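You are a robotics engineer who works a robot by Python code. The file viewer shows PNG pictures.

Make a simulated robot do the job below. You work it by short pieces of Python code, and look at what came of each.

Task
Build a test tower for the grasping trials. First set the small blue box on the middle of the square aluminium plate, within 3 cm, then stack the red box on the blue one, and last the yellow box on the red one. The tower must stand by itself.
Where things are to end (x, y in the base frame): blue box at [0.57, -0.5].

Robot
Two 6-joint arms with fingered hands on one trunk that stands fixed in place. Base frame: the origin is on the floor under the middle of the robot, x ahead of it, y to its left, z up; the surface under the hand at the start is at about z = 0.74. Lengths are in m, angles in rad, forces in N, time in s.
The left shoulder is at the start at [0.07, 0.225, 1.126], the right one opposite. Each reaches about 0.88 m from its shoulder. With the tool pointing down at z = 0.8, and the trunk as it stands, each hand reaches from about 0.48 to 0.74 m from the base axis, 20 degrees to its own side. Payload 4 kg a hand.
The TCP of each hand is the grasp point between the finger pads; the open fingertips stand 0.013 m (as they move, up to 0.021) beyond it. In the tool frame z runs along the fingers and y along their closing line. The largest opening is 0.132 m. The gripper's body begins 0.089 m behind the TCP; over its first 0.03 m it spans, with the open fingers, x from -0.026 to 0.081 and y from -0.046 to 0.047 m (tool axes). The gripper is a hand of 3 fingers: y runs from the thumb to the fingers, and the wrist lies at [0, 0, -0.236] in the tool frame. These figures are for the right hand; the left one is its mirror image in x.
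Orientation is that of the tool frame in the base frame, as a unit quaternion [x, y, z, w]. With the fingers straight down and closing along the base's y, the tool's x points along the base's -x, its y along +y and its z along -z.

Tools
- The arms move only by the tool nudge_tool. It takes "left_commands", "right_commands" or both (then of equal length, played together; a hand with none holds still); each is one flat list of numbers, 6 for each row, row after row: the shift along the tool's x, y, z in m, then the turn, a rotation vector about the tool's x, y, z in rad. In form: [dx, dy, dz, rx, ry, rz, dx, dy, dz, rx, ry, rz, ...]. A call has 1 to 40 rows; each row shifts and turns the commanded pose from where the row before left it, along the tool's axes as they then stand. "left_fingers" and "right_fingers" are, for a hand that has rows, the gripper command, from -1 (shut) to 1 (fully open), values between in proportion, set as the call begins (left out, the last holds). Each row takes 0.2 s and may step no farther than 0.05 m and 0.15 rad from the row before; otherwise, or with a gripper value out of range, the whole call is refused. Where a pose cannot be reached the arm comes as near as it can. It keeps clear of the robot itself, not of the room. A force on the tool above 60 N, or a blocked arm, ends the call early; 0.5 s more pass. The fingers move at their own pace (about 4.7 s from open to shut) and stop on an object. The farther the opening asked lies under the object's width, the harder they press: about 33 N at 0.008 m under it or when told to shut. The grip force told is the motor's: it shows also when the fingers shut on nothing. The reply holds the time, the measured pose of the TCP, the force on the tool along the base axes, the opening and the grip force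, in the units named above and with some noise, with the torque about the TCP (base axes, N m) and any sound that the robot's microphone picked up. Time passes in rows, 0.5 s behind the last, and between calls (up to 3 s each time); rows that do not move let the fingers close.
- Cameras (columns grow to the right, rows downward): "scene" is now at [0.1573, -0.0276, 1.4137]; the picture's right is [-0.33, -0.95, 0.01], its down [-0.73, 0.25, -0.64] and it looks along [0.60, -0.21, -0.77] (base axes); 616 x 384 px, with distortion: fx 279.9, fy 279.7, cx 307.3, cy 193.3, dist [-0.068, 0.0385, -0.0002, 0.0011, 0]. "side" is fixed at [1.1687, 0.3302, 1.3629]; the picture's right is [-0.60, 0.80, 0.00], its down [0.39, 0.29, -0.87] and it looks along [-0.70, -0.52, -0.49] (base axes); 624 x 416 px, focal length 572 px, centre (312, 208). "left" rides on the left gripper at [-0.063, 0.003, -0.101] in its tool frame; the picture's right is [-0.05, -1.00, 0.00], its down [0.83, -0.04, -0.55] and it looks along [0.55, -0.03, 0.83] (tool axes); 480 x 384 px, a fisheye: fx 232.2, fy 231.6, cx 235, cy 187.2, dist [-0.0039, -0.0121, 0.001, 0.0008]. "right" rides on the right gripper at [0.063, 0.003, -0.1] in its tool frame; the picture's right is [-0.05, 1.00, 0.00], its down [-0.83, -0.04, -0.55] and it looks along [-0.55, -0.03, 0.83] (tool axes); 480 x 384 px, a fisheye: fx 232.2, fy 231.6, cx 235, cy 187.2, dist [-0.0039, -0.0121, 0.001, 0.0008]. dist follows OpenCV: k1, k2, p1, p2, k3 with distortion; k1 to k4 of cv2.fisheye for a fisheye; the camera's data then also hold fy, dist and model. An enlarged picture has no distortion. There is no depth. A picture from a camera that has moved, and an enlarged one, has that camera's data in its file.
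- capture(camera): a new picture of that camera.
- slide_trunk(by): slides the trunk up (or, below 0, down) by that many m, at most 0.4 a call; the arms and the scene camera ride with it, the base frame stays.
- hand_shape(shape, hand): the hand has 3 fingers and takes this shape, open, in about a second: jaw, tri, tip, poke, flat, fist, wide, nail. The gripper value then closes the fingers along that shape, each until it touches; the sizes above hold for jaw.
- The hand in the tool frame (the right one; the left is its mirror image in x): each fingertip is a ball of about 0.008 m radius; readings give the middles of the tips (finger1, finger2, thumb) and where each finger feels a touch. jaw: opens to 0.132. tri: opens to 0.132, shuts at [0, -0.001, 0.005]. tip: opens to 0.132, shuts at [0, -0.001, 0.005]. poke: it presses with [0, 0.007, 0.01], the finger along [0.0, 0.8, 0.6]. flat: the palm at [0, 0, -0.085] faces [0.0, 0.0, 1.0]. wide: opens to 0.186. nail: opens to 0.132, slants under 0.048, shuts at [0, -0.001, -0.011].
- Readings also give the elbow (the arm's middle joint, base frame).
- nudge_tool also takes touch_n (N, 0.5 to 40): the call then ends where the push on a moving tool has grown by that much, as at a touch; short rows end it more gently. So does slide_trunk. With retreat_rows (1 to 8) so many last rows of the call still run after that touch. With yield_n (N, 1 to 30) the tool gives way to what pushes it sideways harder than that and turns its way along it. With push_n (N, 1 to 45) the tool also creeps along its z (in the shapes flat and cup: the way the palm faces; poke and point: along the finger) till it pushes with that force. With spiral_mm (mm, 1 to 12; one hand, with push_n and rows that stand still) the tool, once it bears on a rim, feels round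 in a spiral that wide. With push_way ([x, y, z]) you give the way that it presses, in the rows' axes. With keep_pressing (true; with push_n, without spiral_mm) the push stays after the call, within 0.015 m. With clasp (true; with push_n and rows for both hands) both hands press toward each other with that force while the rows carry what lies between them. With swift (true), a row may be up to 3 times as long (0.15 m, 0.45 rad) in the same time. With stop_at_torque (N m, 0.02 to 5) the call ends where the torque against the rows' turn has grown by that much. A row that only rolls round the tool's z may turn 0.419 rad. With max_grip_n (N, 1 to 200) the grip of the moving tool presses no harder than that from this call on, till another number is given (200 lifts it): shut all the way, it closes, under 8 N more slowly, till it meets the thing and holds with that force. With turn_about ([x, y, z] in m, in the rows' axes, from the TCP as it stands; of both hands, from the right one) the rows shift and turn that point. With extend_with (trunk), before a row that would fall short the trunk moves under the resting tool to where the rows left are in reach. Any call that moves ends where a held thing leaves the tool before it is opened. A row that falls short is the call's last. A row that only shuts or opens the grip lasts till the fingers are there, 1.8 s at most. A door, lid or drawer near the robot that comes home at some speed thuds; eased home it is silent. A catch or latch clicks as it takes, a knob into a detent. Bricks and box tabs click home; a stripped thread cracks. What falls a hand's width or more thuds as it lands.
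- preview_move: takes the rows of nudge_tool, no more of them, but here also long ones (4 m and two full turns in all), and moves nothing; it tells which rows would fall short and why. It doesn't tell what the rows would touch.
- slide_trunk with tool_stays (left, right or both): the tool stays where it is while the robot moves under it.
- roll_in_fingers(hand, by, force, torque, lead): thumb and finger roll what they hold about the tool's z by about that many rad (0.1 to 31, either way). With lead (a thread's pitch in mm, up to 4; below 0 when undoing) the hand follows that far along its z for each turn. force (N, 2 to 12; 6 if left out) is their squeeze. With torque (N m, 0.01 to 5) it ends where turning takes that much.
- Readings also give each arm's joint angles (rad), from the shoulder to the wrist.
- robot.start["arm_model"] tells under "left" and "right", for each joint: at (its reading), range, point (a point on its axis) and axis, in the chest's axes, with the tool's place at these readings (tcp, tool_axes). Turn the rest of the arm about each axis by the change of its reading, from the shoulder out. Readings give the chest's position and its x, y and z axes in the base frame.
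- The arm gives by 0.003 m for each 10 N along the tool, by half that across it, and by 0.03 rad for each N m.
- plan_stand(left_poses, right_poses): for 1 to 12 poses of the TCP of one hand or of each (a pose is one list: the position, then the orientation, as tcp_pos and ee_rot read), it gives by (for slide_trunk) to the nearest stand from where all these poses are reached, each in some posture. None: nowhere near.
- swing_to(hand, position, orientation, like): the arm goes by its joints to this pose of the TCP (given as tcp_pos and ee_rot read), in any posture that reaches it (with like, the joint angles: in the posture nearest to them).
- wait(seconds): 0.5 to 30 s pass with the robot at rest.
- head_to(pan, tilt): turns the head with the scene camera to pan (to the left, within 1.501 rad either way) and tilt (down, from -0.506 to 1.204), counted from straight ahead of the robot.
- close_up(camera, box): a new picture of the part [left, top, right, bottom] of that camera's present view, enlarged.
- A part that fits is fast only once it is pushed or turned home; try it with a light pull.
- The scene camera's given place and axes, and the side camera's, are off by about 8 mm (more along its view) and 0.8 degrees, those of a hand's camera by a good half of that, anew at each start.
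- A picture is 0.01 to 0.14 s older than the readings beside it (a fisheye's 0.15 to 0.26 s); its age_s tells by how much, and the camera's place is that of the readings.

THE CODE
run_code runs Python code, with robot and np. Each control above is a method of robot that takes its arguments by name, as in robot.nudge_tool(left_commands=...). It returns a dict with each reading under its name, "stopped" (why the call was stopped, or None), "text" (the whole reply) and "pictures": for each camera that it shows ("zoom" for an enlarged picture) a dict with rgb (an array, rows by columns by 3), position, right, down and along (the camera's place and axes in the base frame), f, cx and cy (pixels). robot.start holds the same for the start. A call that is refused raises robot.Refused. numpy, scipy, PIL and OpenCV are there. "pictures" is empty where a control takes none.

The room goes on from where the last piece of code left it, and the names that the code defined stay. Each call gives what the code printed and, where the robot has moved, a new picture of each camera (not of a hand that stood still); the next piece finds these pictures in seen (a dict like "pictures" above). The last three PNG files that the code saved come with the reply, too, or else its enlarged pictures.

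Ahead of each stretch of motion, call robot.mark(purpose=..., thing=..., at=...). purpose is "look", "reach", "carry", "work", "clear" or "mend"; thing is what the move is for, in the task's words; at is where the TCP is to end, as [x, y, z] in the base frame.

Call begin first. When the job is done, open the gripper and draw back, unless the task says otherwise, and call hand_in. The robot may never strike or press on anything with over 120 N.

Request:
begin()

```text
The code runs in /workdir/runs/start0.
time: 0.0
left_tcp_pos: [0.6597, 0.2256, 0.9669]
left_ee_rot: [0.0, 1.0, -0.001, -0.001]
left_contact_force: [0.3, -0.4, 0.2]
left_wrist_torque: [-0.01, 0.01, -0.01]
left_gripper_width: 0.1321
left_grip_force: 0.0
left_shape: jaw
left_fingertips: [[-0.0125, 0.0739, 0.0051], [0.0119, 0.0738, 0.0043], [0.0001, -0.0751, 0.0046]]
left_joint angles: [2.286, 0.0, 0.0, 1.126, 0.0, -1.143, 1.571]
left_elbow: [0.3342, 0.2237, 1.317]
right_tcp_pos: [0.626, -0.4232, 0.9392]
right_ee_rot: [-0.006, 1.0, 0.002, 0.002]
right_contact_force: [0.1, 0.1, 0.3]
right_wrist_torque: [0.0, 0.0, -0.03]
right_gripper_width: 0.132
right_grip_force: 0.1
right_shape: jaw
right_fingertips: [[0.0119, 0.0739, 0.0044], [-0.013, 0.0738, 0.0043], [0.0003, -0.0746, 0.0042]]
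right_joint angles: [2.29, 0.424, 0.0, 1.136, -0.293, -1.107, -1.78]
right_elbow: [0.3125, -0.3609, 1.2988]
trunk travel left (down, up): [-0.659, 0.181]
chest position: [0.0225, -0.0006, 1.1259]
chest axes: [[0.9998, 0.0, -0.0193], [0.0, 1.0, 0.0], [0.0193, 0.0, 0.9998]]
head pan, tilt: [-0.332, 0.859]
at 0 s; pictures: scene, right, left, side
```

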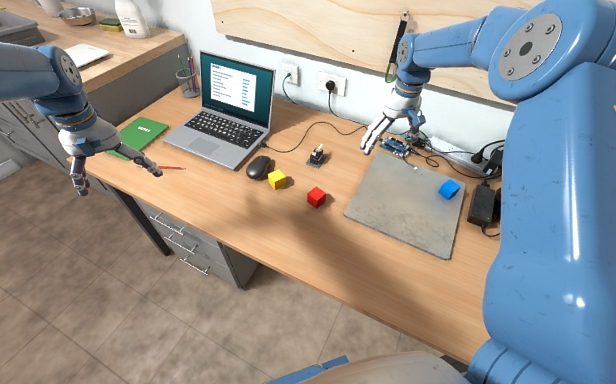

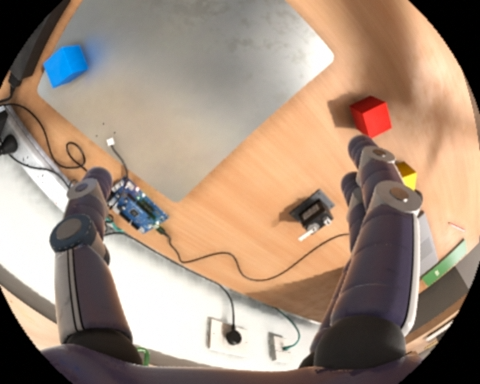

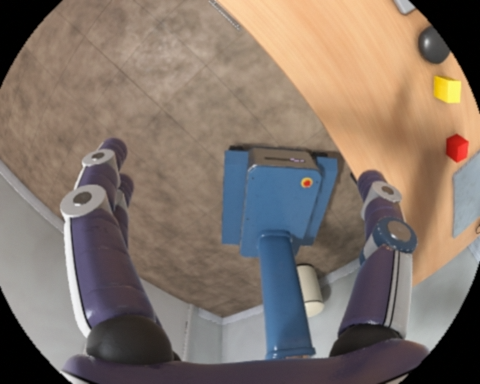

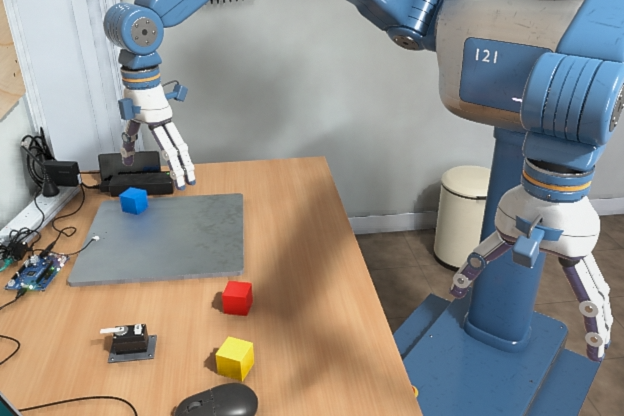

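```python
import numpy as np, cv2
from PIL import Image
print(robot.start.keys())
for k,p in robot.start['pictures'].items():
    print(k,{a:b for a,b in p.items() if a!='rgb'})
print(robot.start['arm_model'])
Z={}
def zoom(cam,box,name):
    r=robot.close_up(camera=cam,box=box)
    p=r['pictures']['zoom']; Z[name]=p
    Image.fromarray(p['rgb']).save(name+'.png')
    print(name,p['rgb'].shape,{a:b for a,b in p.items() if a!='rgb'})
    return p
zoom('side',[55,160,275,306],'side_plate')
zoom('scene',[325,135,495,275],'scene_plate')
zoom('side',[170,270,300,390],'side_ry')
```

```text
dict_keys(['stopped', 'text', 'time', 'left_tcp_pos', 'left_ee_rot', 'left_contact_force', 'left_wrist_torque', 'left_gripper_width', 'left_grip_force', 'left_shape', 'left_fingertips', 'left_joint angles', 'left_elbow', 'right_tcp_pos', 'right_ee_rot', 'right_contact_force', 'right_wrist_torque', 'right_gripper_width', 'right_grip_force', 'right_shape', 'right_fingertips', 'right_joint angles', 'right_elbow', 'trunk travel left (down, up)', 'chest position', 'chest axes', 'head pan, tilt', 'pictures', 'arm_model'])
scene {'position': array([ 0.1573, -0.0276,  1.4137]), 'right': array([-0.325 , -0.9457,  0.0062]), 'down': array([-0.7284,  0.2461, -0.6394]), 'along': array([ 0.6031, -0.2123, -0.7689]), 'f': 279.9, 'cx': 307.3, 'cy': 193.3, 'fy': 279.7, 'dist': array([-0.068 ,  0.0385, -0.0002,  0.0011,  0.    ]), 'model': 'radial', 'age_s': 0.025}
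right {'position': array([ 0.5638, -0.4199,  1.0386]), 'right': array([0.0393, 0.9992, 0.0053]), 'down': array([ 0.8294, -0.0356,  0.5574]), 'along': array([ 0.5572, -0.0175, -0.8302]), 'f': 232.2, 'cx': 235.0, 'cy': 187.2, 'fy': 231.6, 'dist': array([-0.0039, -0.0121,  0.001 ,  0.0008]), 'model': 'fisheye', 'age_s': 0.234}
left {'position': array([0.7226, 0.2302, 1.0675]), 'right': array([ 5.060e-02, -9.987e-01, -4.000e-04]), 'down': array([-0.8309, -0.0423,  0.5548]), 'along': array([-0.5541, -0.0277, -0.832 ]), 'f': 232.2, 'cx': 235.0, 'cy': 187.2, 'fy': 231.6, 'dist': array([-0.0039, -0.0121,  0.001 ,  0.0008]), 'model': 'fisheye', 'age_s': 0.191}
side {'position': array([1.1687, 0.3302, 1.3629]), 'right': array([-0.5997,  0.8002,  0.    ]), 'down': array([ 0.393 ,  0.2945, -0.8711]), 'along': array([-0.6971, -0.5224, -0.4911]), 'f': 571.5, 'cx': 312.0, 'cy': 208.0, 'age_s': 0.025}
{'left': {'at': [2.28586, 0.00035, 0.0, 1.12486, -0.00017, -1.14249, 1.5701], 'range': [[-1.15192, 2.96706], [-0.40143, 2.56563], [0.0, 0.0], [0.03491, 2.51327], [-2.86234, 2.86234], [-2.00713, 2.00713], [-3.00197, 3.00197]], 'point': [[0.0483, 0.155, 0.0014], [0.0483, 0.225, 0.0013], [0.1201, 0.2251, 0.0662], [0.3078, 0.2252, 0.1952], [0.4132, 0.2252, 0.1843], [0.6128, 0.2252, 0.1021], [0.6148, 0.2252, 0.0471]], 'axis': [[0.0, -1.0, 0.0], [-0.67, 0.0, 0.7423], [0.0, 0.0, 0.0], [-0.0003, 1.0, -0.0003], [-0.9247, -0.0002, 0.3808], [0.0002, -1.0, 0.0001], [-0.0376, 0.0001, 0.9993]], 'slides': [False, False, False, False, False, False, False], 'tcp': [0.6217, 0.2252, -0.1341], 'tool_axes': [[-0.9993, 0.0005, -0.0376], [0.0005, 1.0, -0.0001], [0.0376, -0.0001, -0.9993]]}, 'right': {'at': [2.28952, 0.42359, 0.0, 1.13586, -0.29322, -1.10636, -1.78041], 'range': [[-1.15192, 2.96706], [-0.40143, 2.56563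], [0.0, 0.0], [0.03491, 2.51327], [-2.86234, 2.86234], [-2.00713, 2.00713], [-3.00197, 3.00197]], 'point': [[0.0483, -0.155, 0.0014], [0.0483, -0.225, 0.0014], [0.1135, -0.2647, 0.0607], [0.286, -0.3575, 0.177], [0.3867, -0.3863, 0.1612], [0.5798, -0.4237, 0.0721], [0.582, -0.4234, 0.0172]], 'axis': [[0.0, -1.0, 0.0], [0.6728, 0.0, -0.7398], [0.0, 0.0, 0.0], [0.3041, 0.9116, 0.2765], [0.8944, -0.1732, -0.4124], [-0.1963, -0.9804, -0.0138], [0.0411, 0.0058, -0.9991]], 'slides': [False, False, False, False, False, False, False], 'tcp': [0.5895, -0.4223, -0.164], 'tool_axes': [[-0.9991, -0.0116, -0.0412], [-0.0118, 0.9999, 0.0054], [0.0411, 0.0058, -0.9991]]}}
side_plate (416, 624, 3) {'position': array([1.1687, 0.3302, 1.3629]), 'right': array([-0.5997,  0.8002,  0.    ]), 'down': array([ 0.393 ,  0.2945, -0.8711]), 'along': array([-0.6971, -0.5224, -0.4911]), 'f': 1620.9, 'cx': 728.9, 'cy': 137.1, 'age_s': 0.025}
scene_plate (385, 616, 3) {'position': array([ 0.1573, -0.0276,  1.4137]), 'right': array([-0.325 , -0.9457,  0.0062]), 'down': array([-0.7284,  0.2461, -0.6394]), 'along': array([ 0.6031, -0.2123, -0.7689]), 'f': 750.7, 'cx': 26.3, 'cy': 160.0, 'age_s': 0.025}
side_ry (416, 624, 3) {'position': array([1.1687, 0.3302, 1.3629]), 'right': array([-0.5997,  0.8002,  0.    ]), 'down': array([ 0.393 ,  0.2945, -0.8711]), 'along': array([-0.6971, -0.5224, -0.4911]), 'f': 1981.1, 'cx': 578.9, 'cy': -214.9, 'age_s': 0.025}
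at 0 s; pictures: side_plate.png, scene_plate.png, side_ry.png
```

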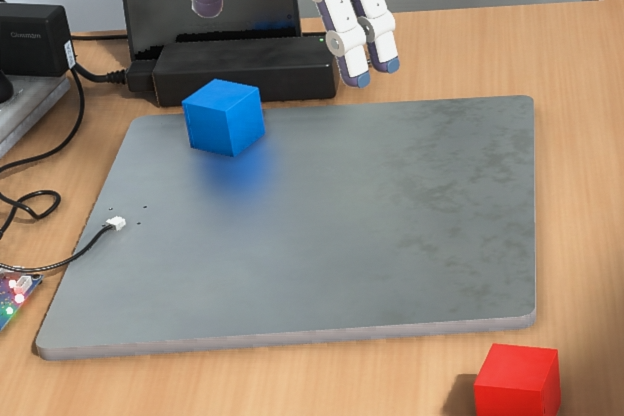

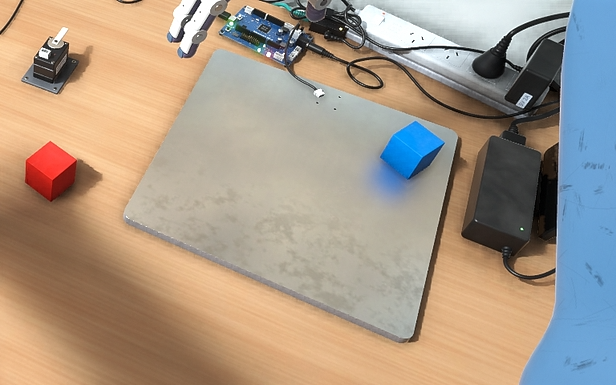

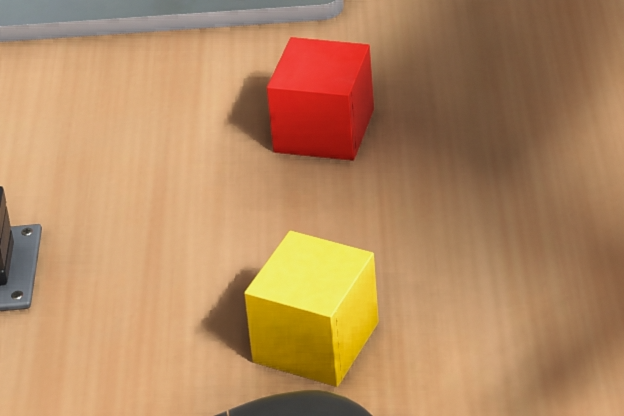

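```python
zoom('side',[82,166,186,235],'side_b')
zoom('scene',[400,158,502,222],'scene_b')
zoom('scene',[246,157,348,221],'scene_ry')
```

```text
side_b (416, 624, 3) {'position': array([1.1687, 0.3302, 1.3629]), 'right': array([-0.5997,  0.8002,  0.    ]), 'down': array([ 0.393 ,  0.2945, -0.8711]), 'along': array([-0.6971, -0.5224, -0.4911]), 'f': 3428.9, 'cx': 1380.0, 'cy': 253.0, 'age_s': 0.025}
scene_b (385, 616, 3) {'position': array([ 0.1573, -0.0276,  1.4137]), 'right': array([-0.325 , -0.9457,  0.0062]), 'down': array([-0.7284,  0.2461, -0.6394]), 'along': array([ 0.6031, -0.2123, -0.7689]), 'f': 1626.3, 'cx': -541.7, 'cy': 211.8, 'age_s': 0.025}
scene_ry (385, 616, 3) {'position': array([ 0.1573, -0.0276,  1.4137]), 'right': array([-0.325 , -0.9457,  0.0062]), 'down': array([-0.7284,  0.2461, -0.6394]), 'along': array([ 0.6031, -0.2123, -0.7689]), 'f': 1673.9, 'cx': 370.1, 'cy': 218.4, 'age_s': 0.025}
at 0 s; pictures: side_b.png, scene_b.png, scene_ry.png
```

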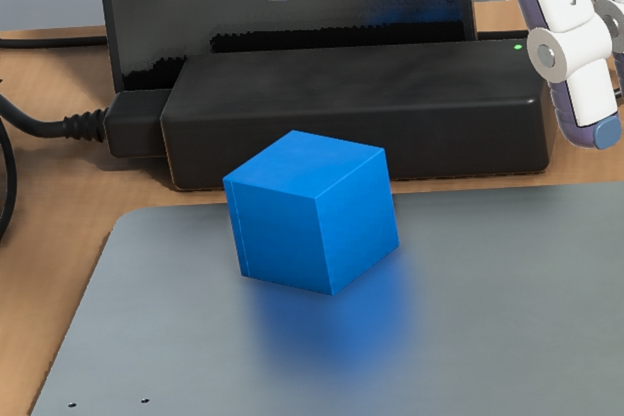

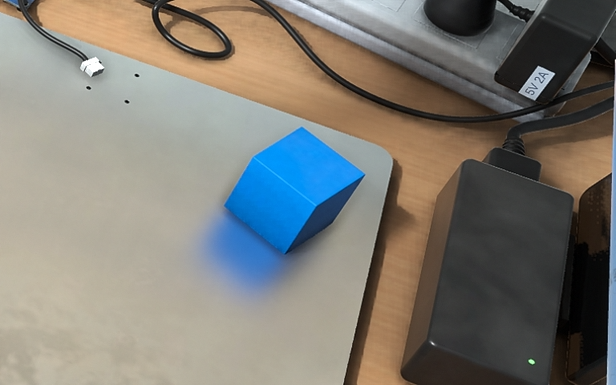

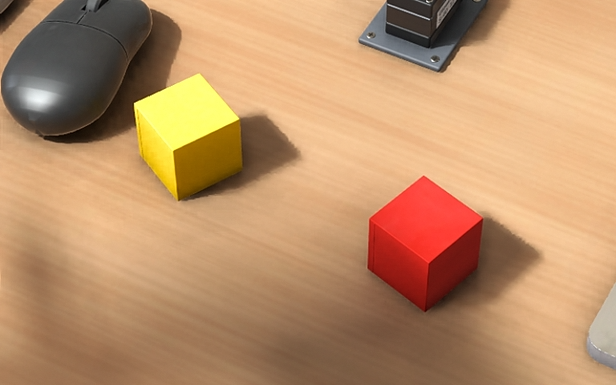

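```python
zoom('right',[26,33,106,97],'right_b')
zoom('right',[325,80,425,160],'right_r')
zoom('right',[20,0,350,230],'right_plate')
```

```text
right_b (480, 480, 3) {'position': array([ 0.5638, -0.4199,  1.0386]), 'right': array([0.0393, 0.9992, 0.0053]), 'down': array([ 0.8294, -0.0356,  0.5574]), 'along': array([ 0.5572, -0.0175, -0.8302]), 'f': 285.9, 'cx': 612.8, 'cy': 612.8, 'age_s': 0.234}
right_r (480, 480, 3) {'position': array([ 0.5638, -0.4199,  1.0386]), 'right': array([0.0393, 0.9992, 0.0053]), 'down': array([ 0.8294, -0.0356,  0.5574]), 'along': array([ 0.5572, -0.0175, -0.8302]), 'f': 592.3, 'cx': -243.4, 'cy': 481.2, 'age_s': 0.234}
right_plate (480, 480, 3) {'position': array([ 0.5638, -0.4199,  1.0386]), 'right': array([0.0393, 0.9992, 0.0053]), 'down': array([ 0.8294, -0.0356,  0.5574]), 'along': array([ 0.5572, -0.0175, -0.8302]), 'f': 166.1, 'cx': 355.9, 'cy': 355.9, 'age_s': 0.234}
at 0 s; pictures: right_b.png, right_r.png, right_plate.png
```

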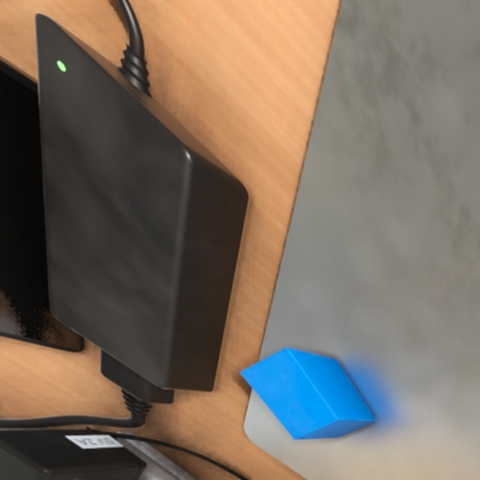

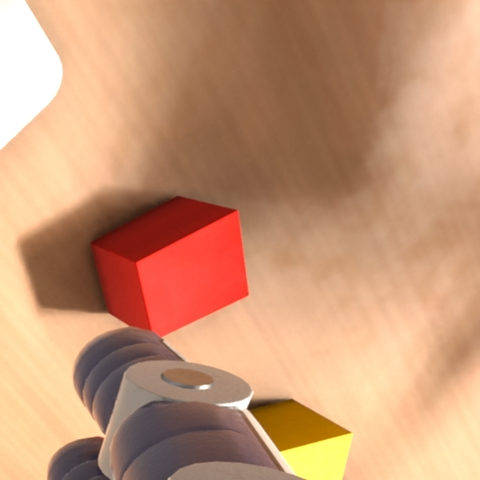

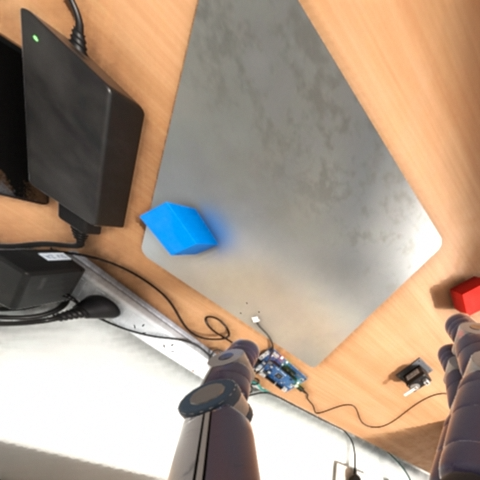

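```python
from scipy.optimize import least_squares
from scipy.spatial.transform import Rotation as Rot
def ray(p,uv):
    d=p['right']*(uv[0]-p['cx'])/p['f']+p['down']*(uv[1]-p['cy'])/p['f']+p['along']
    return d/np.linalg.norm(d)
def onz(p,uv,z):
    d=ray(p,uv); return p['position']+d*(z-p['position'][2])/d[2]
obs={
 'blue':[('side_b',1,[(293,130),(384,149),(316,198),(224,178)]),('side_b',0,[(399,245),(333,295),(242,275)]),
         ('scene_b',1,[(302,127),(365,175),(318,205),(253,157)]),('scene_b',0,[(224,206),(286,254),(333,222)]),
         ('right_b',1,[(240,372),(288,348),(338,419),(295,439)]),('right_b',0,[(376,420),(338,359)])],
 'red':[('side_ry',1,[(291,38),(369,44),(350,95),(268,89)]),('side_ry',0,[(273,152),(354,160),(374,108)]),
        ('scene_ry',1,[(424,176),(483,218),(429,262),(370,218)]),('scene_ry',0,[(368,267),(425,311),(477,267)]),
        ('right_r',1,[(136,262),(238,210),(248,295)]),('right_r',0,[(92,243),(180,197)])],
 'yellow':[('side_ry',1,[(290,231),(374,253),(332,317),(245,293)]),('side_ry',0,[(252,361),(337,386),(379,320)]),
        ('scene_ry',1,[(199,73),(240,119),(174,150),(134,103)]),('scene_ry',0,[(140,155),(179,200),(243,169)])],
}
for k,v in obs.items():
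    for n,t,pts in v:
        z=0.74+(0.008 if k=='blue' else 0)+0.04*t
        print(k,n,t,[tuple(np.round(onz(Z[n],q,z)[:2],3)) for q in pts])
for n,pts in [('side_plate',[(135,116),(534,94),(536,315),(32,349)]),('scene_plate',[(217,47),(461,131),(412,340),(120,216)]),('right_plate',[(138,252),(315,368),(446,241)])]:
    P=np.array([onz(Z[n],q,0.748) for q in pts]); print(n,np.round(P,3),P.mean(0))
```

```text
blue side_b 1 [(np.float64(0.517), np.float64(-0.653)), (np.float64(0.507), np.float64(-0.615)), (np.float64(0.545), np.float64(-0.604)), (np.float64(0.555), np.float64(-0.642))]
blue side_b 0 [(np.float64(0.507), np.float64(-0.615)), (np.float64(0.545), np.float64(-0.605)), (np.float64(0.555), np.float64(-0.643))]
blue scene_b 1 [(np.float64(0.561), np.float64(-0.639)), (np.float64(0.523), np.float64(-0.648)), (np.float64(0.514), np.float64(-0.613)), (np.float64(0.551), np.float64(-0.602))]
blue scene_b 0 [(np.float64(0.552), np.float64(-0.602)), (np.float64(0.514), np.float64(-0.612)), (np.float64(0.524), np.float64(-0.65))]
blue right_b 1 [(np.float64(0.527), np.float64(-0.667)), (np.float64(0.516), np.float64(-0.627)), (np.float64(0.555), np.float64(-0.617)), (np.float64(0.566), np.float64(-0.656))]
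blue right_b 0 [(np.float64(0.555), np.float64(-0.617)), (np.float64(0.516), np.float64(-0.627))]
red side_ry 1 [(np.float64(0.627), np.float64(-0.252)), (np.float64(0.608), np.float64(-0.218)), (np.float64(0.643), np.float64(-0.198)), (np.float64(0.662), np.float64(-0.232))]
red side_ry 0 [(np.float64(0.661), np.float64(-0.234)), (np.float64(0.642), np.float64(-0.199)), (np.float64(0.607), np.float64(-0.218))]
red scene_ry 1 [(np.float64(0.672), np.float64(-0.237)), (np.float64(0.637), np.float64(-0.255)), (np.float64(0.619), np.float64(-0.221)), (np.float64(0.655), np.float64(-0.203))]
red scene_ry 0 [(np.float64(0.656), np.float64(-0.202)), (np.float64(0.62), np.float64(-0.22)), (np.float64(0.638), np.float64(-0.255))]
red right_r 1 [(np.float64(0.633), np.float64(-0.261)), (np.float64(0.614), np.float64(-0.226)), (np.float64(0.649), np.float64(-0.207))]
red right_r 0 [(np.float64(0.634), np.float64(-0.26)), (np.float64(0.615), np.float64(-0.225))]
yellow side_ry 1 [(np.float64(0.727), np.float64(-0.156)), (np.float64(0.715), np.float64(-0.118)), (np.float64(0.753), np.float64(-0.106)), (np.float64(0.765), np.float64(-0.144))]
yellow side_ry 0 [(np.float64(0.764), np.float64(-0.146)), (np.float64(0.753), np.float64(-0.108)), (np.float64(0.714), np.float64(-0.119))]
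yellow scene_ry 1 [(np.float64(0.778), np.float64(-0.149)), (np.float64(0.739), np.float64(-0.161)), (np.float64(0.729), np.float64(-0.123)), (np.float64(0.768), np.float64(-0.111))]
yellow scene_ry 0 [(np.float64(0.768), np.float64(-0.11)), (np.float64(0.73), np.float64(-0.122)), (np.float64(0.74), np.float64(-0.16))]
side_plate [[ 0.55  -0.72   0.748]
 [ 0.334 -0.493  0.748]
 [ 0.558 -0.283  0.748]
 [ 0.774 -0.511  0.748]] [ 0.55413962 -0.50189849  0.748     ]
scene_plate [[ 0.782 -0.513  0.748]
 [ 0.556 -0.719  0.748]
 [ 0.347 -0.491  0.748]
 [ 0.572 -0.282  0.748]] [ 0.56416023 -0.50130486  0.748     ]
right_plate [[ 0.561 -0.74   0.748]
 [ 0.787 -0.518  0.748]
 [ 0.565 -0.288  0.748]] [ 0.63756473 -0.51532649  0.748     ]
at 0 s; pictures: none, as the robot has not moved
```

```python
names=['blue','red','yellow']
init={'blue':(0.537,-0.63,np.radians(15)),'red':(0.64,-0.228,np.radians(29)),'yellow':(0.746,-0.133,np.radians(17))}
S=np.array([[1,1],[-1,1],[-1,-1],[1,-1]])*.5
def corners(x,y,a,s,z):
    R=np.array([[np.cos(a),-np.sin(a)],[np.sin(a),np.cos(a)]])
    return np.c_[(S*s)@R.T+[x,y],np.full(4,z)]
def proj(p,P,e=None):
    pos=p['position']; A=np.array([p['right'],p['down'],p['along']])
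    c=(np.atleast_2d(P)-pos)@A.T
    if e is not None: c=Rot.from_rotvec(e[3:]).apply(c-e[:3])
    if p.get('model')=='fisheye':
        r=np.hypot(c[:,0],c[:,1]); th=np.arctan2(r,c[:,2]); k=p['dist']
        td=th*(1+k[0]*th**2+k[1]*th**4+k[2]*th**6+k[3]*th**8)
        return np.c_[p['f']*td*c[:,0]/r+p['cx'],p['fy']*td*c[:,1]/r+p['cy']]
    return np.c_[p['f']*c[:,0]/c[:,2]+p['cx'],p['f']*c[:,1]/c[:,2]+p['cy']]
O=[]
for k,v in obs.items():
    for n,t,pts in v:
        z=0.74+(0.008 if k=='blue' else 0)+0.04*t
        C=corners(*init[k],0.04,z)
        for q in pts:
            i=np.argmin(np.linalg.norm(C-onz(Z[n],q,z),axis=1)); O.append((k,n,t,i,q))
init['plate']=(0.56,-0.503,np.radians(43))
for n,pts in [('side_plate',[(135,116),(534,94),(536,315),(32,349)]),('scene_plate',[(217,47),(461,131),(412,340),(120,216)]),('right_plate',[(138,252),(315,368),(446,241)])]:
    C=corners(*init['plate'],0.31,0.748)
    for q in pts:
        O.append(('plate',n,0,np.argmin(np.linalg.norm(C-onz(Z[n],q,.748),axis=1)),q))
cams=['side','scene','right']
def unpack(x):
    E={c:x[6*i:6*i+6] for i,c in enumerate(cams)}
    B={k:x[18+5*i:23+5*i] for i,k in enumerate(names+['plate'])}
    return E,B,x[38]
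K=[] # known points
def res(x):
    E,B,zt=unpack(x); r=[]
    for k,n,t,i,q in O:
        b=B[k]; z=zt+(B['plate'][4] if k in('blue','plate') else 0)+t*b[4]
        P=corners(b[0],b[1],b[2],b[3],z)[i]
        r+=list((proj(Z[n],P,E[n.split('_')[0]])[0]-q)/(2 if k=='plate' else 1.2))
    for n,P,q,s in K:
        r+=list((proj(Z[n],P,E[n.split('_')[0]])[0]-q)/s)
    for c in cams:
        s=0.55 if c=='right' else 1
        r+=list(E[c][:3]/(np.array([.005,.005,.008])*s))+list(E[c][3:]/(np.radians(.5)*s))
    r.append((zt-0.74)/0.005)
    return np.array(r)
x0=np.r_[np.zeros(18),np.concatenate([[*init[k],.04,.04] for k in names]),*init['plate'],.31,.008,.74]
def fit():
    global E,B,zt,x0
    s=least_squares(res,x0,x_scale=0.01); x0=s.x
    E,B,zt=unpack(s.x); sd=np.sqrt(np.diag(np.linalg.inv(s.jac.T@s.jac)))
    print('cost',s.cost,len(s.fun),'zt',zt,sd[38])
    for i,k in enumerate(B): print(k,np.round(B[k],4),np.round(np.degrees(B[k][2]),1),np.round(sd[18+5*i:23+5*i],4))
    for c in E: print(c,np.round(E[c],4))
fit()
zoom('side',[90,90,250,200],'side_hand')
zoom('side',[0,110,200,243],'side_wall')
zoom('scene',[340,80,480,170],'scene_hand')
```

```text
cost 23.201351335786388 147 zt 0.742637836225426 0.0030840088995473945
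blue [ 0.5403 -0.6353  0.2703  0.0396  0.0395] 15.5 [0.0031 0.0037 0.0062 0.0003 0.0004]
red [ 0.641  -0.2325  0.4937  0.0395  0.0386] 28.3 [0.0028 0.0025 0.0062 0.0003 0.0004]
yellow [ 0.7458 -0.1377  0.2965  0.0398  0.0388] 17.0 [0.0029 0.0027 0.0071 0.0003 0.0005]
plate [ 0.5631 -0.5081  0.7609  0.3116  0.0096] 43.6 [0.003  0.0032 0.0044 0.0022 0.0011]
side [-0.0042  0.0024 -0.0005 -0.0036  0.0058  0.0004]
scene [ 0.0018  0.0031 -0.0045 -0.001  -0.0038  0.0204]
right [ 0.001   0.0001  0.0001 -0.0025 -0.0018 -0.0052]
side_hand (416, 624, 3) {'position': array([1.1687, 0.3302, 1.3629]), 'right': array([-0.5997,  0.8002,  0.    ]), 'down': array([ 0.393 ,  0.2945, -0.8711]), 'along': array([-0.6971, -0.5224, -0.4911]), 'f': 2161.2, 'cx': 849.0, 'cy': 446.3, 'age_s': 0.025}
side_wall (416, 624, 3) {'position': array([1.1687, 0.3302, 1.3629]), 'right': array([-0.5997,  0.8002,  0.    ]), 'down': array([ 0.393 ,  0.2945, -0.8711]), 'along': array([-0.6971, -0.5224, -0.4911]), 'f': 1783.0, 'cx': 973.4, 'cy': 306.3, 'age_s': 0.025}
scene_hand (385, 616, 3) {'position': array([ 0.1573, -0.0276,  1.4137]), 'right': array([-0.325 , -0.9457,  0.0062]), 'down': array([-0.7284,  0.2461, -0.6394]), 'along': array([ 0.6031, -0.2123, -0.7689]), 'f': 1160.1, 'cx': -126.5, 'cy': 481.6, 'age_s': 0.025}
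at 0 s; pictures: side_hand.png, side_wall.png, scene_hand.png
```

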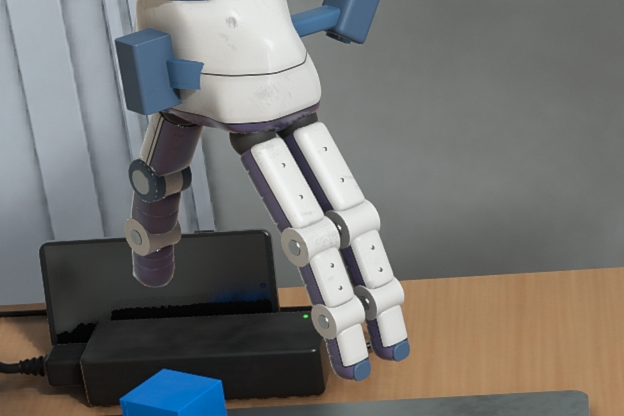

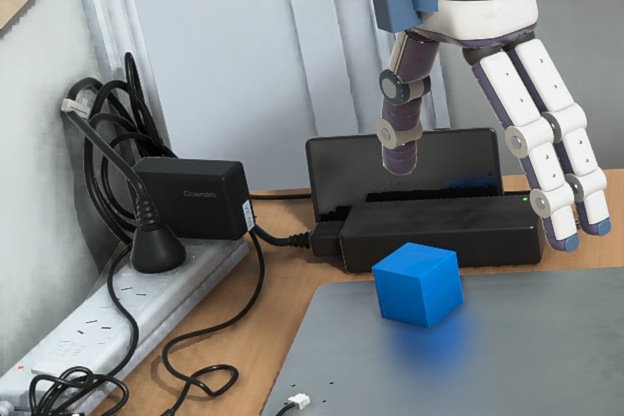

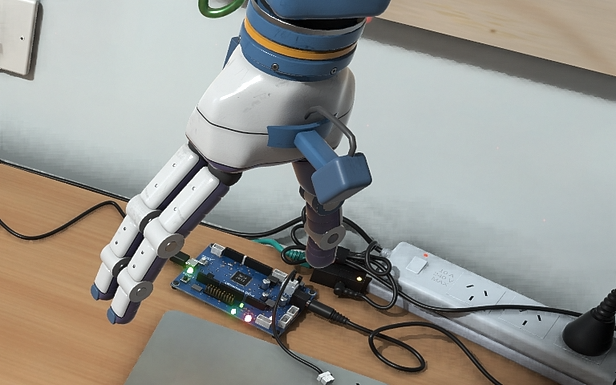

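```python
st=robot.start
def pose(r): return np.array(r['right_tcp_pos']),Rot.from_quat(r['right_ee_rot'])
p0,R0=pose(st)
tips=p0+R0.apply(np.array(st['right_fingertips']))
for n in ['side_hand','scene_hand']:
    print(n,proj(Z[n],tips,E[n.split('_')[0]]).round(1))
print(proj(st['pictures']['right'],tips,E['right']).round(1))
Rdown=Rot.from_quat([0,1,0,0])
def ori(yaw,lean=0,side=0):
    # lean>0: fingers point outward (along yaw direction), turning about the closing line
    return Rot.from_euler('z',yaw,degrees=True)*Rot.from_euler('y',-lean,degrees=True)*Rot.from_euler('x',side,degrees=True)*Rdown
for nm,P,yaws in [('blue',[.540,-.635,.772],[15.5,-74.5]),('red',[.641,-.2325,.763],[28.3,-61.7]),('yellow',[.746,-.138,.763],[17,-73]),('t0',[.567,-.504,.772],[15,-45]),('t2',[.567,-.504,.852],[15,-45]),('t3',[.567,-.504,.95],[15,-45])]:
    for yaw in yaws:
        for lean in [0,10,20,30]:
            r=robot.plan_stand(right_poses=[list(P)+list(ori(yaw,lean).as_quat())])
            print(nm,yaw,lean,r.get('by'),r['text'][:120].replace('\n',' '))
```

```text
side_hand [[393.6 344.8]
 [350.8 365. ]
 [157.7 271.5]]
scene_hand [[117.7 312.3]
 [100.1 286.6]
 [314.2 255.1]]
[[363.9 151.9]
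 [355.1 189.6]
 [104.8 183.2]]
blue 15.5 0 None by: None
blue 15.5 10 -0.1 by: -0.1
blue 15.5 20 -0.1 by: -0.1
blue 15.5 30 -0.1 by: -0.1
blue -74.5 0 None by: None
blue -74.5 10 -0.1 by: -0.1
blue -74.5 20 -0.1 by: -0.1
blue -74.5 30 -0.1 by: -0.1
red 28.3 0 -0.1 by: -0.1
red 28.3 10 -0.1 by: -0.1
red 28.3 20 -0.1 by: -0.1
red 28.3 30 0.0 by: 0.0
red -61.7 0 -0.1 by: -0.1
red -61.7 10 -0.1 by: -0.1
red -61.7 20 -0.1 by: -0.1
red -61.7 30 -0.1 by: -0.1
yellow 17 0 None by: None
yellow 17 10 None by: None
yellow 17 20 -0.1 by: -0.1
yellow 17 30 -0.1 by: -0.1
yellow -73 0 None by: None
yellow -73 10 None by: None
yellow -73 20 None by: None
yellow -73 30 None by: None
t0 15 0 -0.1 by: -0.1
t0 15 10 -0.1 by: -0.1
t0 15 20 -0.1 by: -0.1
t0 15 30 0.0 by: 0.0
t0 -45 0 -0.1 by: -0.1
t0 -45 10 -0.1 by: -0.1
t0 -45 20 0.0 by: 0.0
t0 -45 30 0.0 by: 0.0
t2 15 0 0.0 by: 0.0
t2 15 10 0.0 by: 0.0
t2 15 20 0.0 by: 0.0
t2 15 30 0.0 by: 0.0
t2 -45 0 0.0 by: 0.0
t2 -45 10 0.0 by: 0.0
t2 -45 20 0.0 by: 0.0
t2 -45 30 0.0 by: 0.0
t3 15 0 0.0 by: 0.0
t3 15 10 0.0 by: 0.0
t3 15 20 0.0 by: 0.0
t3 15 30 0.0 by: 0.0
t3 -45 0 0.0 by: 0.0
t3 -45 10 0.0 by: 0.0
t3 -45 20 0.0 by: 0.0
t3 -45 30 0.0 by: 0.0
at 0 s; pictures: scene, side
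```

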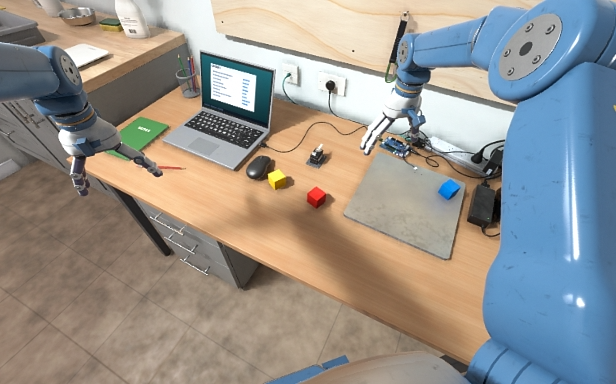

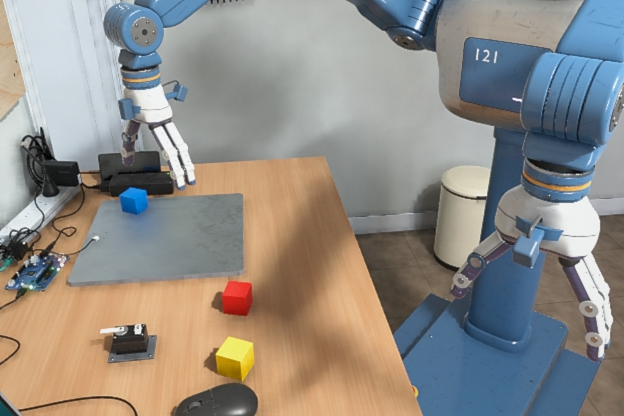

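```python
T=np.array([.567,-.503])
poses=[([.540,-.635,.772],15.5,20),([.52,-.64,.84],15.5,20),([.641,-.2325,.763],28.3,20),([.62,-.24,.86],28.3,20),([.746,-.138,.763],17,25),([.73,-.15,.86],17,25),([*T,.772],15.5,20),([*T,.85],15.5,20),([*T,.852],15.5,25),([*T,.90],15.5,25),([.52,-.45,.97],15.5,25)]
r=robot.plan_stand(right_poses=[list(P)+list(ori(y,l).as_quat()) for P,y,l in poses]); print(r['text'])
am=st['arm_model']['right']
def fk(q):
    p=np.array(am['tcp']); A=np.array(am['tool_axes']).T
    for i in range(6,-1,-1):
        ax=np.array(am['axis'][i]); 
        if not ax.any(): continue
        R=Rot.from_rotvec(ax*(q[i]-am['at'][i])).as_matrix(); c=np.array(am['point'][i])
        p=c+R@(p-c); A=R@A
    return p,A
Cx=np.array(st['chest axes']).T; Cp=np.array(st['chest position'])
print(Cp+Cx@fk(st['right_joint angles'])[0])
def ik(P,R,dz):
    def f(v):
        q=np.insert(v,2,0); p,A=fk(q)
        return np.r_[Cp+[0,0,dz]+Cx@p-P,0.3*(Rot.from_matrix(Cx@A)*R.inv()).as_rotvec()]
    s=least_squares(f,np.delete(am['at'],2)); return s.x.round(2),round(np.linalg.norm(s.fun),4)
for dz in [-.1,-.13]:
    for P,y,l in poses: print(dz,np.round(P,3),y,l,*ik(np.array(P),ori(y,l),dz))
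print('mouse',[onz(Z['scene_ry'],q,0.75).round(3) for q in [(45,135),(100,110),(125,70),(150,30)]])
print('brick',[onz(Z['scene_b'],q,0.745).round(3) for q in [(403,370),(438,200)]])
```

```text
by: None
[ 0.60855951 -0.42291685  0.9507171 ]
-0.1 [ 0.54  -0.635  0.772] 15.5 20 [ 2.33  1.02  1.06 -0.4  -0.86 -2.51] 0.0
-0.1 [ 0.52 -0.64  0.84] 15.5 20 [ 2.61  1.11  1.12 -0.68 -1.02 -2.36] 0.0
-0.1 [ 0.641 -0.232  0.763] 28.3 20 [ 2.25  0.12  1.53  0.28 -0.44 -2.41] 0.0
-0.1 [ 0.62 -0.24  0.86] 28.3 20 [ 2.5   0.16  1.62  0.13 -0.58 -2.28] 0.0
-0.1 [ 0.746 -0.138  0.763] 17 25 [ 2.01 -0.12  1.04  0.24 -0.54 -1.94] 0.0
-0.1 [ 0.73 -0.15  0.86] 17 25 [ 2.23 -0.1   1.16  0.24 -0.65 -1.94] 0.0
-0.1 [ 0.567 -0.503  0.772] 15.5 20 [ 2.45  0.89  1.47 -0.62 -0.63 -2.09] 0.0
-0.1 [ 0.567 -0.503  0.85 ] 15.5 20 [ 2.63  0.89  1.46 -0.67 -0.81 -2.03] 0.0
-0.1 [ 0.567 -0.503  0.852] 15.5 25 [ 2.71  0.98  1.53 -0.77 -0.75 -1.99] 0.0
-0.1 [ 0.567 -0.503  0.9  ] 15.5 25 [ 2.79  0.94  1.5  -0.74 -0.85 -2.  ] 0.0
-0.1 [ 0.52 -0.45  0.97] 15.5 25 [ 3.11  0.98  1.73 -0.92 -1.02 -1.73] 0.0
-0.13 [ 0.54  -0.635  0.772] 15.5 20 [ 2.41  1.03  1.06 -0.47 -0.92 -2.46] 0.0
-0.13 [ 0.52 -0.64  0.84] 15.5 20 [ 2.67  1.09  1.1  -0.69 -1.09 -2.35] 0.0
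-0.13 [ 0.641 -0.232  0.763] 28.3 20 [ 2.32  0.13  1.54  0.23 -0.49 -2.36] 0.0
-0.13 [ 0.62 -0.24  0.86] 28.3 20 [ 2.55  0.15  1.6   0.11 -0.65 -2.25] 0.0
-0.13 [ 0.746 -0.138  0.763] 17 25 [ 2.06 -0.12  1.06  0.24 -0.59 -1.93] 0.0
-0.13 [ 0.73 -0.15  0.86] 17 25 [ 2.28 -0.1   1.14  0.23 -0.72 -1.92] 0.0
-0.13 [ 0.567 -0.503  0.772] 15.5 20 [ 2.53  0.9   1.47 -0.66 -0.7  -2.05] 0.0
-0.13 [ 0.567 -0.503  0.85 ] 15.5 20 [ 2.68  0.87  1.45 -0.66 -0.87 -2.03] 0.0
-0.13 [ 0.567 -0.503  0.852] 15.5 25 [ 2.76  0.96  1.51 -0.75 -0.82 -1.99] 0.0
-0.13 [ 0.567 -0.503  0.9  ] 15.5 25 [ 2.82  0.91  1.46 -0.7  -0.91 -2.01] 0.0
-0.13 [ 0.52 -0.45  0.97] 15.5 25 [ 3.12  0.91  1.68 -0.83 -1.06 -1.78] 0.0
mouse [array([ 0.789, -0.064,  0.75 ]), array([ 0.798, -0.097,  0.75 ]), array([ 0.823, -0.117,  0.75 ]), array([ 0.85 , -0.138,  0.75 ])]
brick [array([ 0.435, -0.624,  0.745]), array([ 0.52 , -0.717,  0.745])]
at 0 s; pictures: scene, side
```

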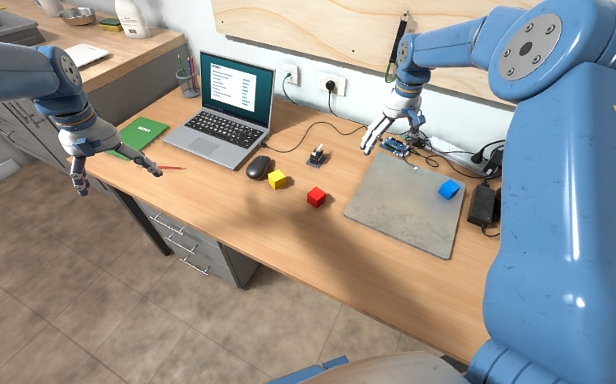

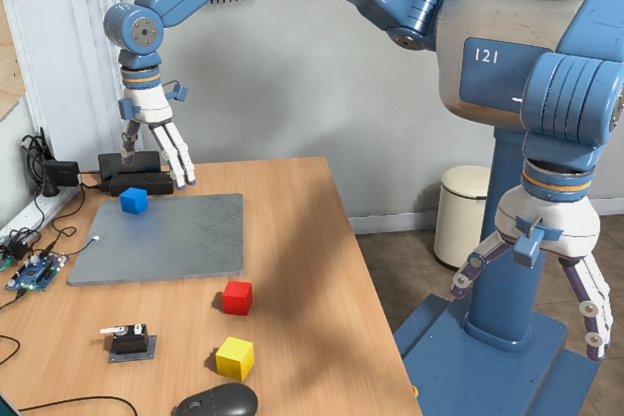

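```python
from scipy.interpolate import BSpline
from scipy.spatial.transform import Slerp
last=st
def curve(pts,m=400):
    pts=np.array(pts,float); n=len(pts); k=min(2,n-1)
    t=np.r_[np.zeros(k),np.linspace(0,1,n-k+1),np.ones(k)]
    C=BSpline(t,pts,k)(np.linspace(0,1,m))
    s=np.r_[0,np.cumsum(np.linalg.norm(np.diff(C,axis=0),axis=1))]
    return C,s
def rows_for(way,R1=None,step=0.03,turn=(0,1),n=None,start=None):
    p,R=start or pose(last); R1=R if R1 is None else R1
    C,s=curve([p]+list(way)); L=s[-1]
    ang=(R.inv()*R1).magnitude()
    n=n or int(max(2,np.ceil(1.5*L/step),np.ceil(1.5*ang/0.1/(turn[1]-turn[0]))))
    u=np.linspace(0,1,n+1); u=3*u**2-2*u**3
    P=np.c_[[np.interp(u*L,s,C[:,i]) for i in range(3)]].T
    Rs=Slerp([0,1],Rot.concatenate([R,R1]))(np.clip((u-turn[0])/(turn[1]-turn[0]),0,1))
    rows=[np.r_[Rs[i].inv().apply(P[i+1]-P[i]),(Rs[i].inv()*Rs[i+1]).as_rotvec()] for i in range(n)]
    return [float(v) for v in np.concatenate(rows)]
def show(r):
    p,R=pose(r); e=(R*Rdown.inv()).as_euler('ZYX',degrees=True)
    print('t',r['time'],'stop',r['stopped'],'tcp',p,'yaw,lean,side',np.round([e[0],-e[1],e[2]],1),'F',r['right_contact_force'],'w',r['right_gripper_width'],'g',r['right_grip_force'])
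def go(rows,**kw):
    global last
    last=robot.nudge_tool(right_commands=rows,**kw); show(last); return last
def gv(w): return 2*w/0.132-1
r=robot.plan_stand(right_poses=[list(P)+list(ori(y,l).as_quat()) for P,y,l in poses[:-1]]); print(r['text'])
if r.get('by') is not None:
    Rb=ori(15.5,20); Gb=np.array([.5403,-.6353,.772]); pre=Gb-Rb.apply([0,0,.065])
    robot.mark(purpose='reach',thing='blue box',at=[float(v) for v in Gb])
    last=robot.slide_trunk(by=-0.1); show(last)
    rows=rows_for([[.535,-.60,.862],pre],Rb)
    pv=robot.preview_move(right_commands=rows); print(pv['text'], pv.keys())
```

```text
by: -0.1
t 1.8 stop None tcp [ 0.625  -0.4225  0.8394] yaw,lean,side [0.8 0.1 0.5] F [0.0, 0.2, 0.1] w 0.132 g 0.0
every row is in reach
right fingertips at the last pose, as now bent (base frame): [[0.489, -0.572, 0.824], [0.511, -0.566, 0.832], [0.539, -0.713, 0.83]] dict_keys(['stopped', 'text', 'every row is in reach', 'right fingertips at the last pose, as now bent (base frame)', 'pictures'])
at 2 s; pictures: scene, right, left, side
```

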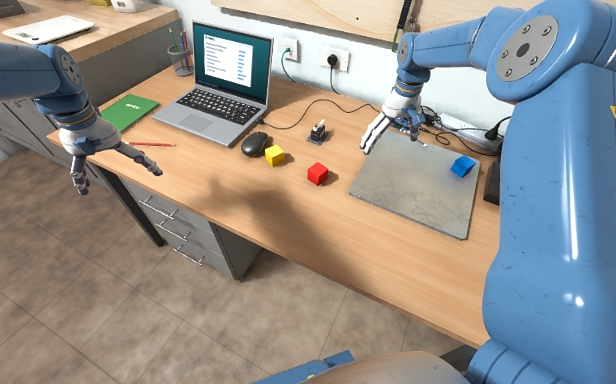

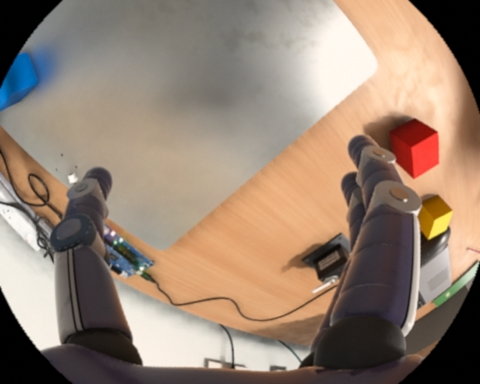

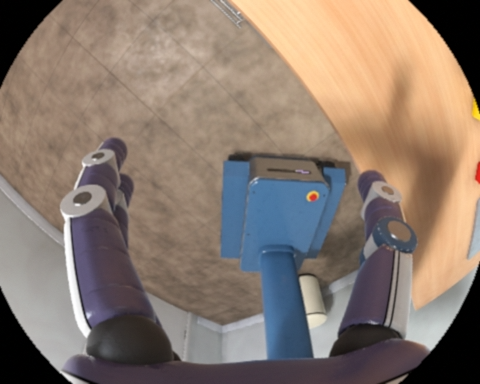

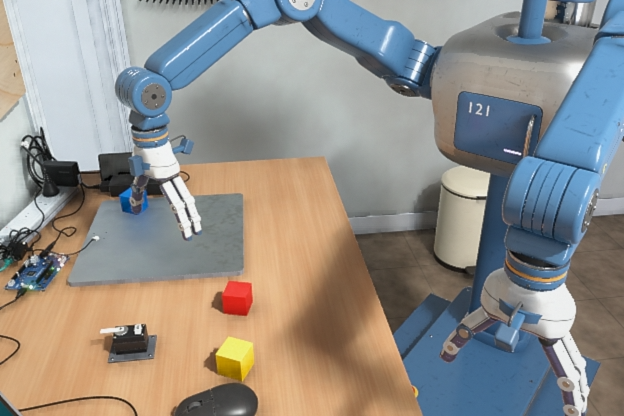

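```python
print('phone base',onz(Z['right_b'],(83,350),.745).round(3),'top', [onz(Z['side_hand'],q,z).round(3) for q in [(270,230),(41,244)] for z in (.80,.815)])
pr=robot.close_up(camera='right',box=[380,110,450,185])['pictures']['zoom']; Z['right_r2']=pr; Image.fromarray(pr['rgb']).save('right_r2.png')
go(rows,right_fingers=gv(0.078),max_grip_n=14)
print(last['right_fingertips'],last['right_joint angles'])
def overlay(n,boxes,e=None):
    p=Z[n]; im=np.ascontiguousarray(p['rgb'].copy()); e=E[n.split('_')[0]] if e is None else e
    for x,y,a,z0 in boxes:
        for z in (z0,z0+.0395):
            U=proj(p,corners(x,y,a,.0396,z),e); print(n,round(z,3),U.round(1).tolist())
            for u in U: cv2.circle(im,(int(round(u[0])),int(round(u[1]))),3,(255,255,255),1)
    Image.fromarray(im).save(n+'.png')
def zoom(cam,box,name):
    p=robot.close_up(camera=cam,box=box)['pictures']['zoom']; Z[name]=p
    Image.fromarray(p['rgb']).save(name+'.png'); return p
zoom('right',[165,65,305,205],'right_b2')
overlay('right_b2',[(*B['blue'][:3],zt+B['plate'][4])])
```

```text
phone base [ 0.503 -0.819  0.745] top [array([ 0.366, -0.738,  0.8  ]), array([ 0.388, -0.709,  0.815]), array([ 0.468, -0.837,  0.8  ]), array([ 0.487, -0.806,  0.815])]
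t 5.6 stop None tcp [ 0.5181 -0.6405  0.8336] yaw,lean,side [15.3 19.9  0.3] F [-0.3, -0.5, -0.8] w 0.079 g 0.1
[[0.0123, 0.0471, 0.0056], [-0.0122, 0.046, 0.0053], [0.0, -0.048, 0.0054]] [2.779, 1.22, 0.0, 1.199, -0.876, -1.068, -2.285]
right_b2 0.752 [[297.3, 267.1], [299.8, 140.1], [136.7, 150.6], [160.2, 275.2]]
right_b2 0.792 [[309.5, 371.3], [315.1, 246.5], [125.4, 257.9], [154.0, 379.9]]
at 6 s; pictures: scene, right, side, right_r2.png, right_b2.png
```

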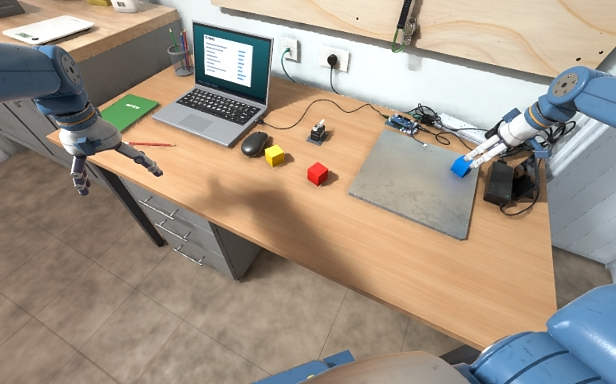

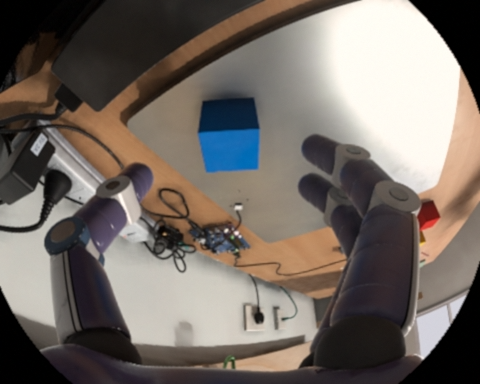

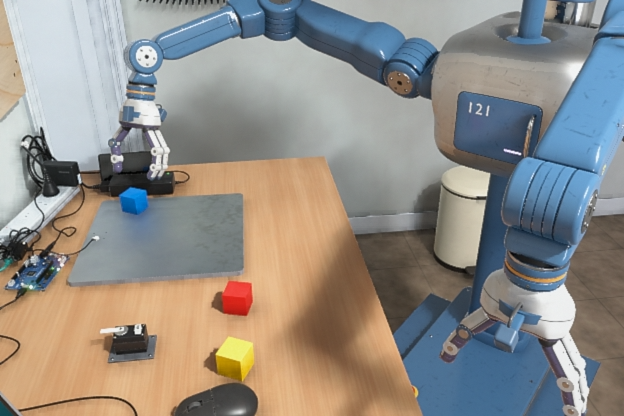

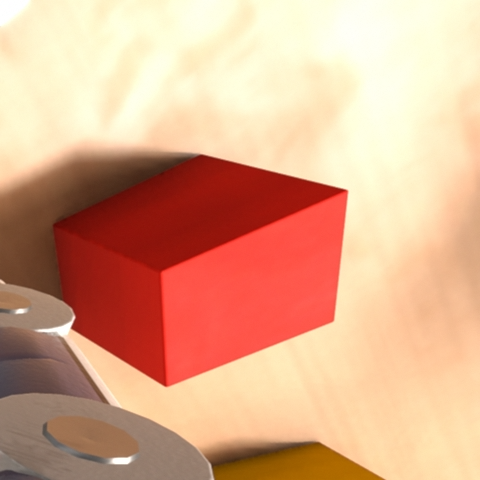

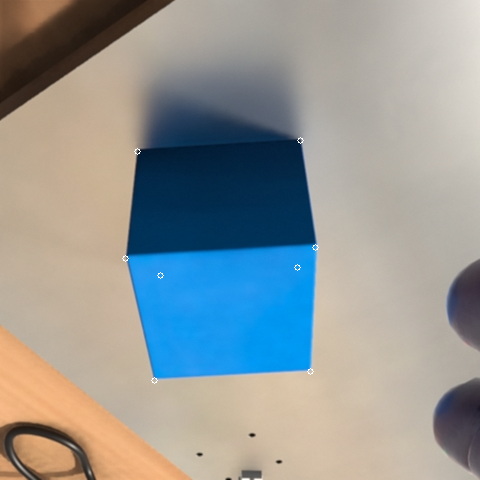

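```python
p,R=pose(last)
print(proj(seen['right'],p+R.apply(np.array(last['right_fingertips'])),E['right']).round(1))
Gb=np.array([.5403,-.6353,.774])-Rb.apply([0,0,.004])
go(rows_for([Gb],Rb,step=0.017),right_fingers=gv(0.066))
if last['stopped'] is None:
    go([0]*6,right_fingers=-1,max_grip_n=14)
print(last['text'])
zoom('side',[82,160,186,229],'side_b3'); zoom('right',[120,70,350,300],'right_b3')
for n in ['side_b3','right_b3']: overlay(n,[(*B['blue'][:3],zt+B['plate'][4])])
```

```text
[[320.2 149.9]
 [313.1 189.4]
 [145.2 179.4]]
t 7.1 stop None tcp [ 0.5402 -0.6358  0.777 ] yaw,lean,side [15.7 20.3  0.1] F [-0.8, 0.6, 0.1] w 0.0653 g 0.1
t 8.9 stop None tcp [ 0.5402 -0.6357  0.7771] yaw,lean,side [15.7 20.3  0.1] F [-0.5, 0.6, -0.4] w 0.0359 g 13.4
time: 8.9
left_tcp_pos: [0.6598, 0.2239, 0.8662]
left_ee_rot: [0.0, 1.0, -0.001, -0.002]
left_contact_force: [-0.4, 0.7, 0.1]
left_mean force: [0.09, -0.11, 0.18]
left_wrist_torque: [0.01, -0.02, -0.01]
left_gripper_width: 0.1321
left_grip_force: 0.1
left_shape: jaw
left_fingertips: [[-0.0125, 0.0739, 0.0051], [0.0119, 0.0738, 0.0043], [0.0001, -0.0751, 0.0046]]
left_joint angles: [2.276, 0.0, 0.0, 1.11, 0.0, -1.15, 1.571]
left_elbow: [0.3376, 0.2242, 1.2132]
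right_tcp_pos: [0.5402, -0.6357, 0.7771]
right_ee_rot: [-0.135, 0.975, 0.025, 0.174]
right_contact_force: [-0.5, 0.6, -0.4]
right_mean force: [0.11, 0.17, 0.09]
right_wrist_torque: [0.01, 0.03, -0.02]
right_gripper_width: 0.0359
right_grip_force: 13.4
right_shape: jaw
right_fingertips: [[0.012, 0.0258, 0.0047], [-0.0114, 0.0264, 0.0056], [-0.0004, -0.0258, 0.0037]]
right_touch: [[0.0124, 0.0202, 0.0046], [-0.012, 0.0207, 0.0057], [0.0001, -0.0198, 0.0044]]
right_joint angles: [2.491, 1.119, 0.0, 1.143, -0.599, -0.881, -2.428]
right_elbow: [0.1799, -0.514, 1.1232]
right joints allow a turn about the tool's z of: [5.411, -0.524]
trunk travel left (down, up): [-0.559, 0.281]
chest position: [0.02, -0.0005, 1.0263]
chest axes: [[0.9998, 0.0, -0.0192], [0.0, 1.0, 0.0001], [0.0192, -0.0001, 0.9998]]
head pan, tilt: [-0.332, 0.859]
side_b3 0.752 [[333.0, 331.0], [399.7, 280.8], [310.1, 261.8], [241.7, 311.0]]
side_b3 0.792 [[315.9, 233.5], [384.2, 185.0], [293.3, 166.7], [223.4, 214.2]]
right_b3 0.752 [[289.4, 207.6], [296.4, 117.6], [162.1, 125.2], [183.8, 213.0]]
right_b3 0.792 [[301.8, 301.8], [314.9, 221.5], [147.1, 229.9], [176.6, 307.5]]
at 9 s; pictures: scene, right, side, side_b3.png, right_b3.png
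```

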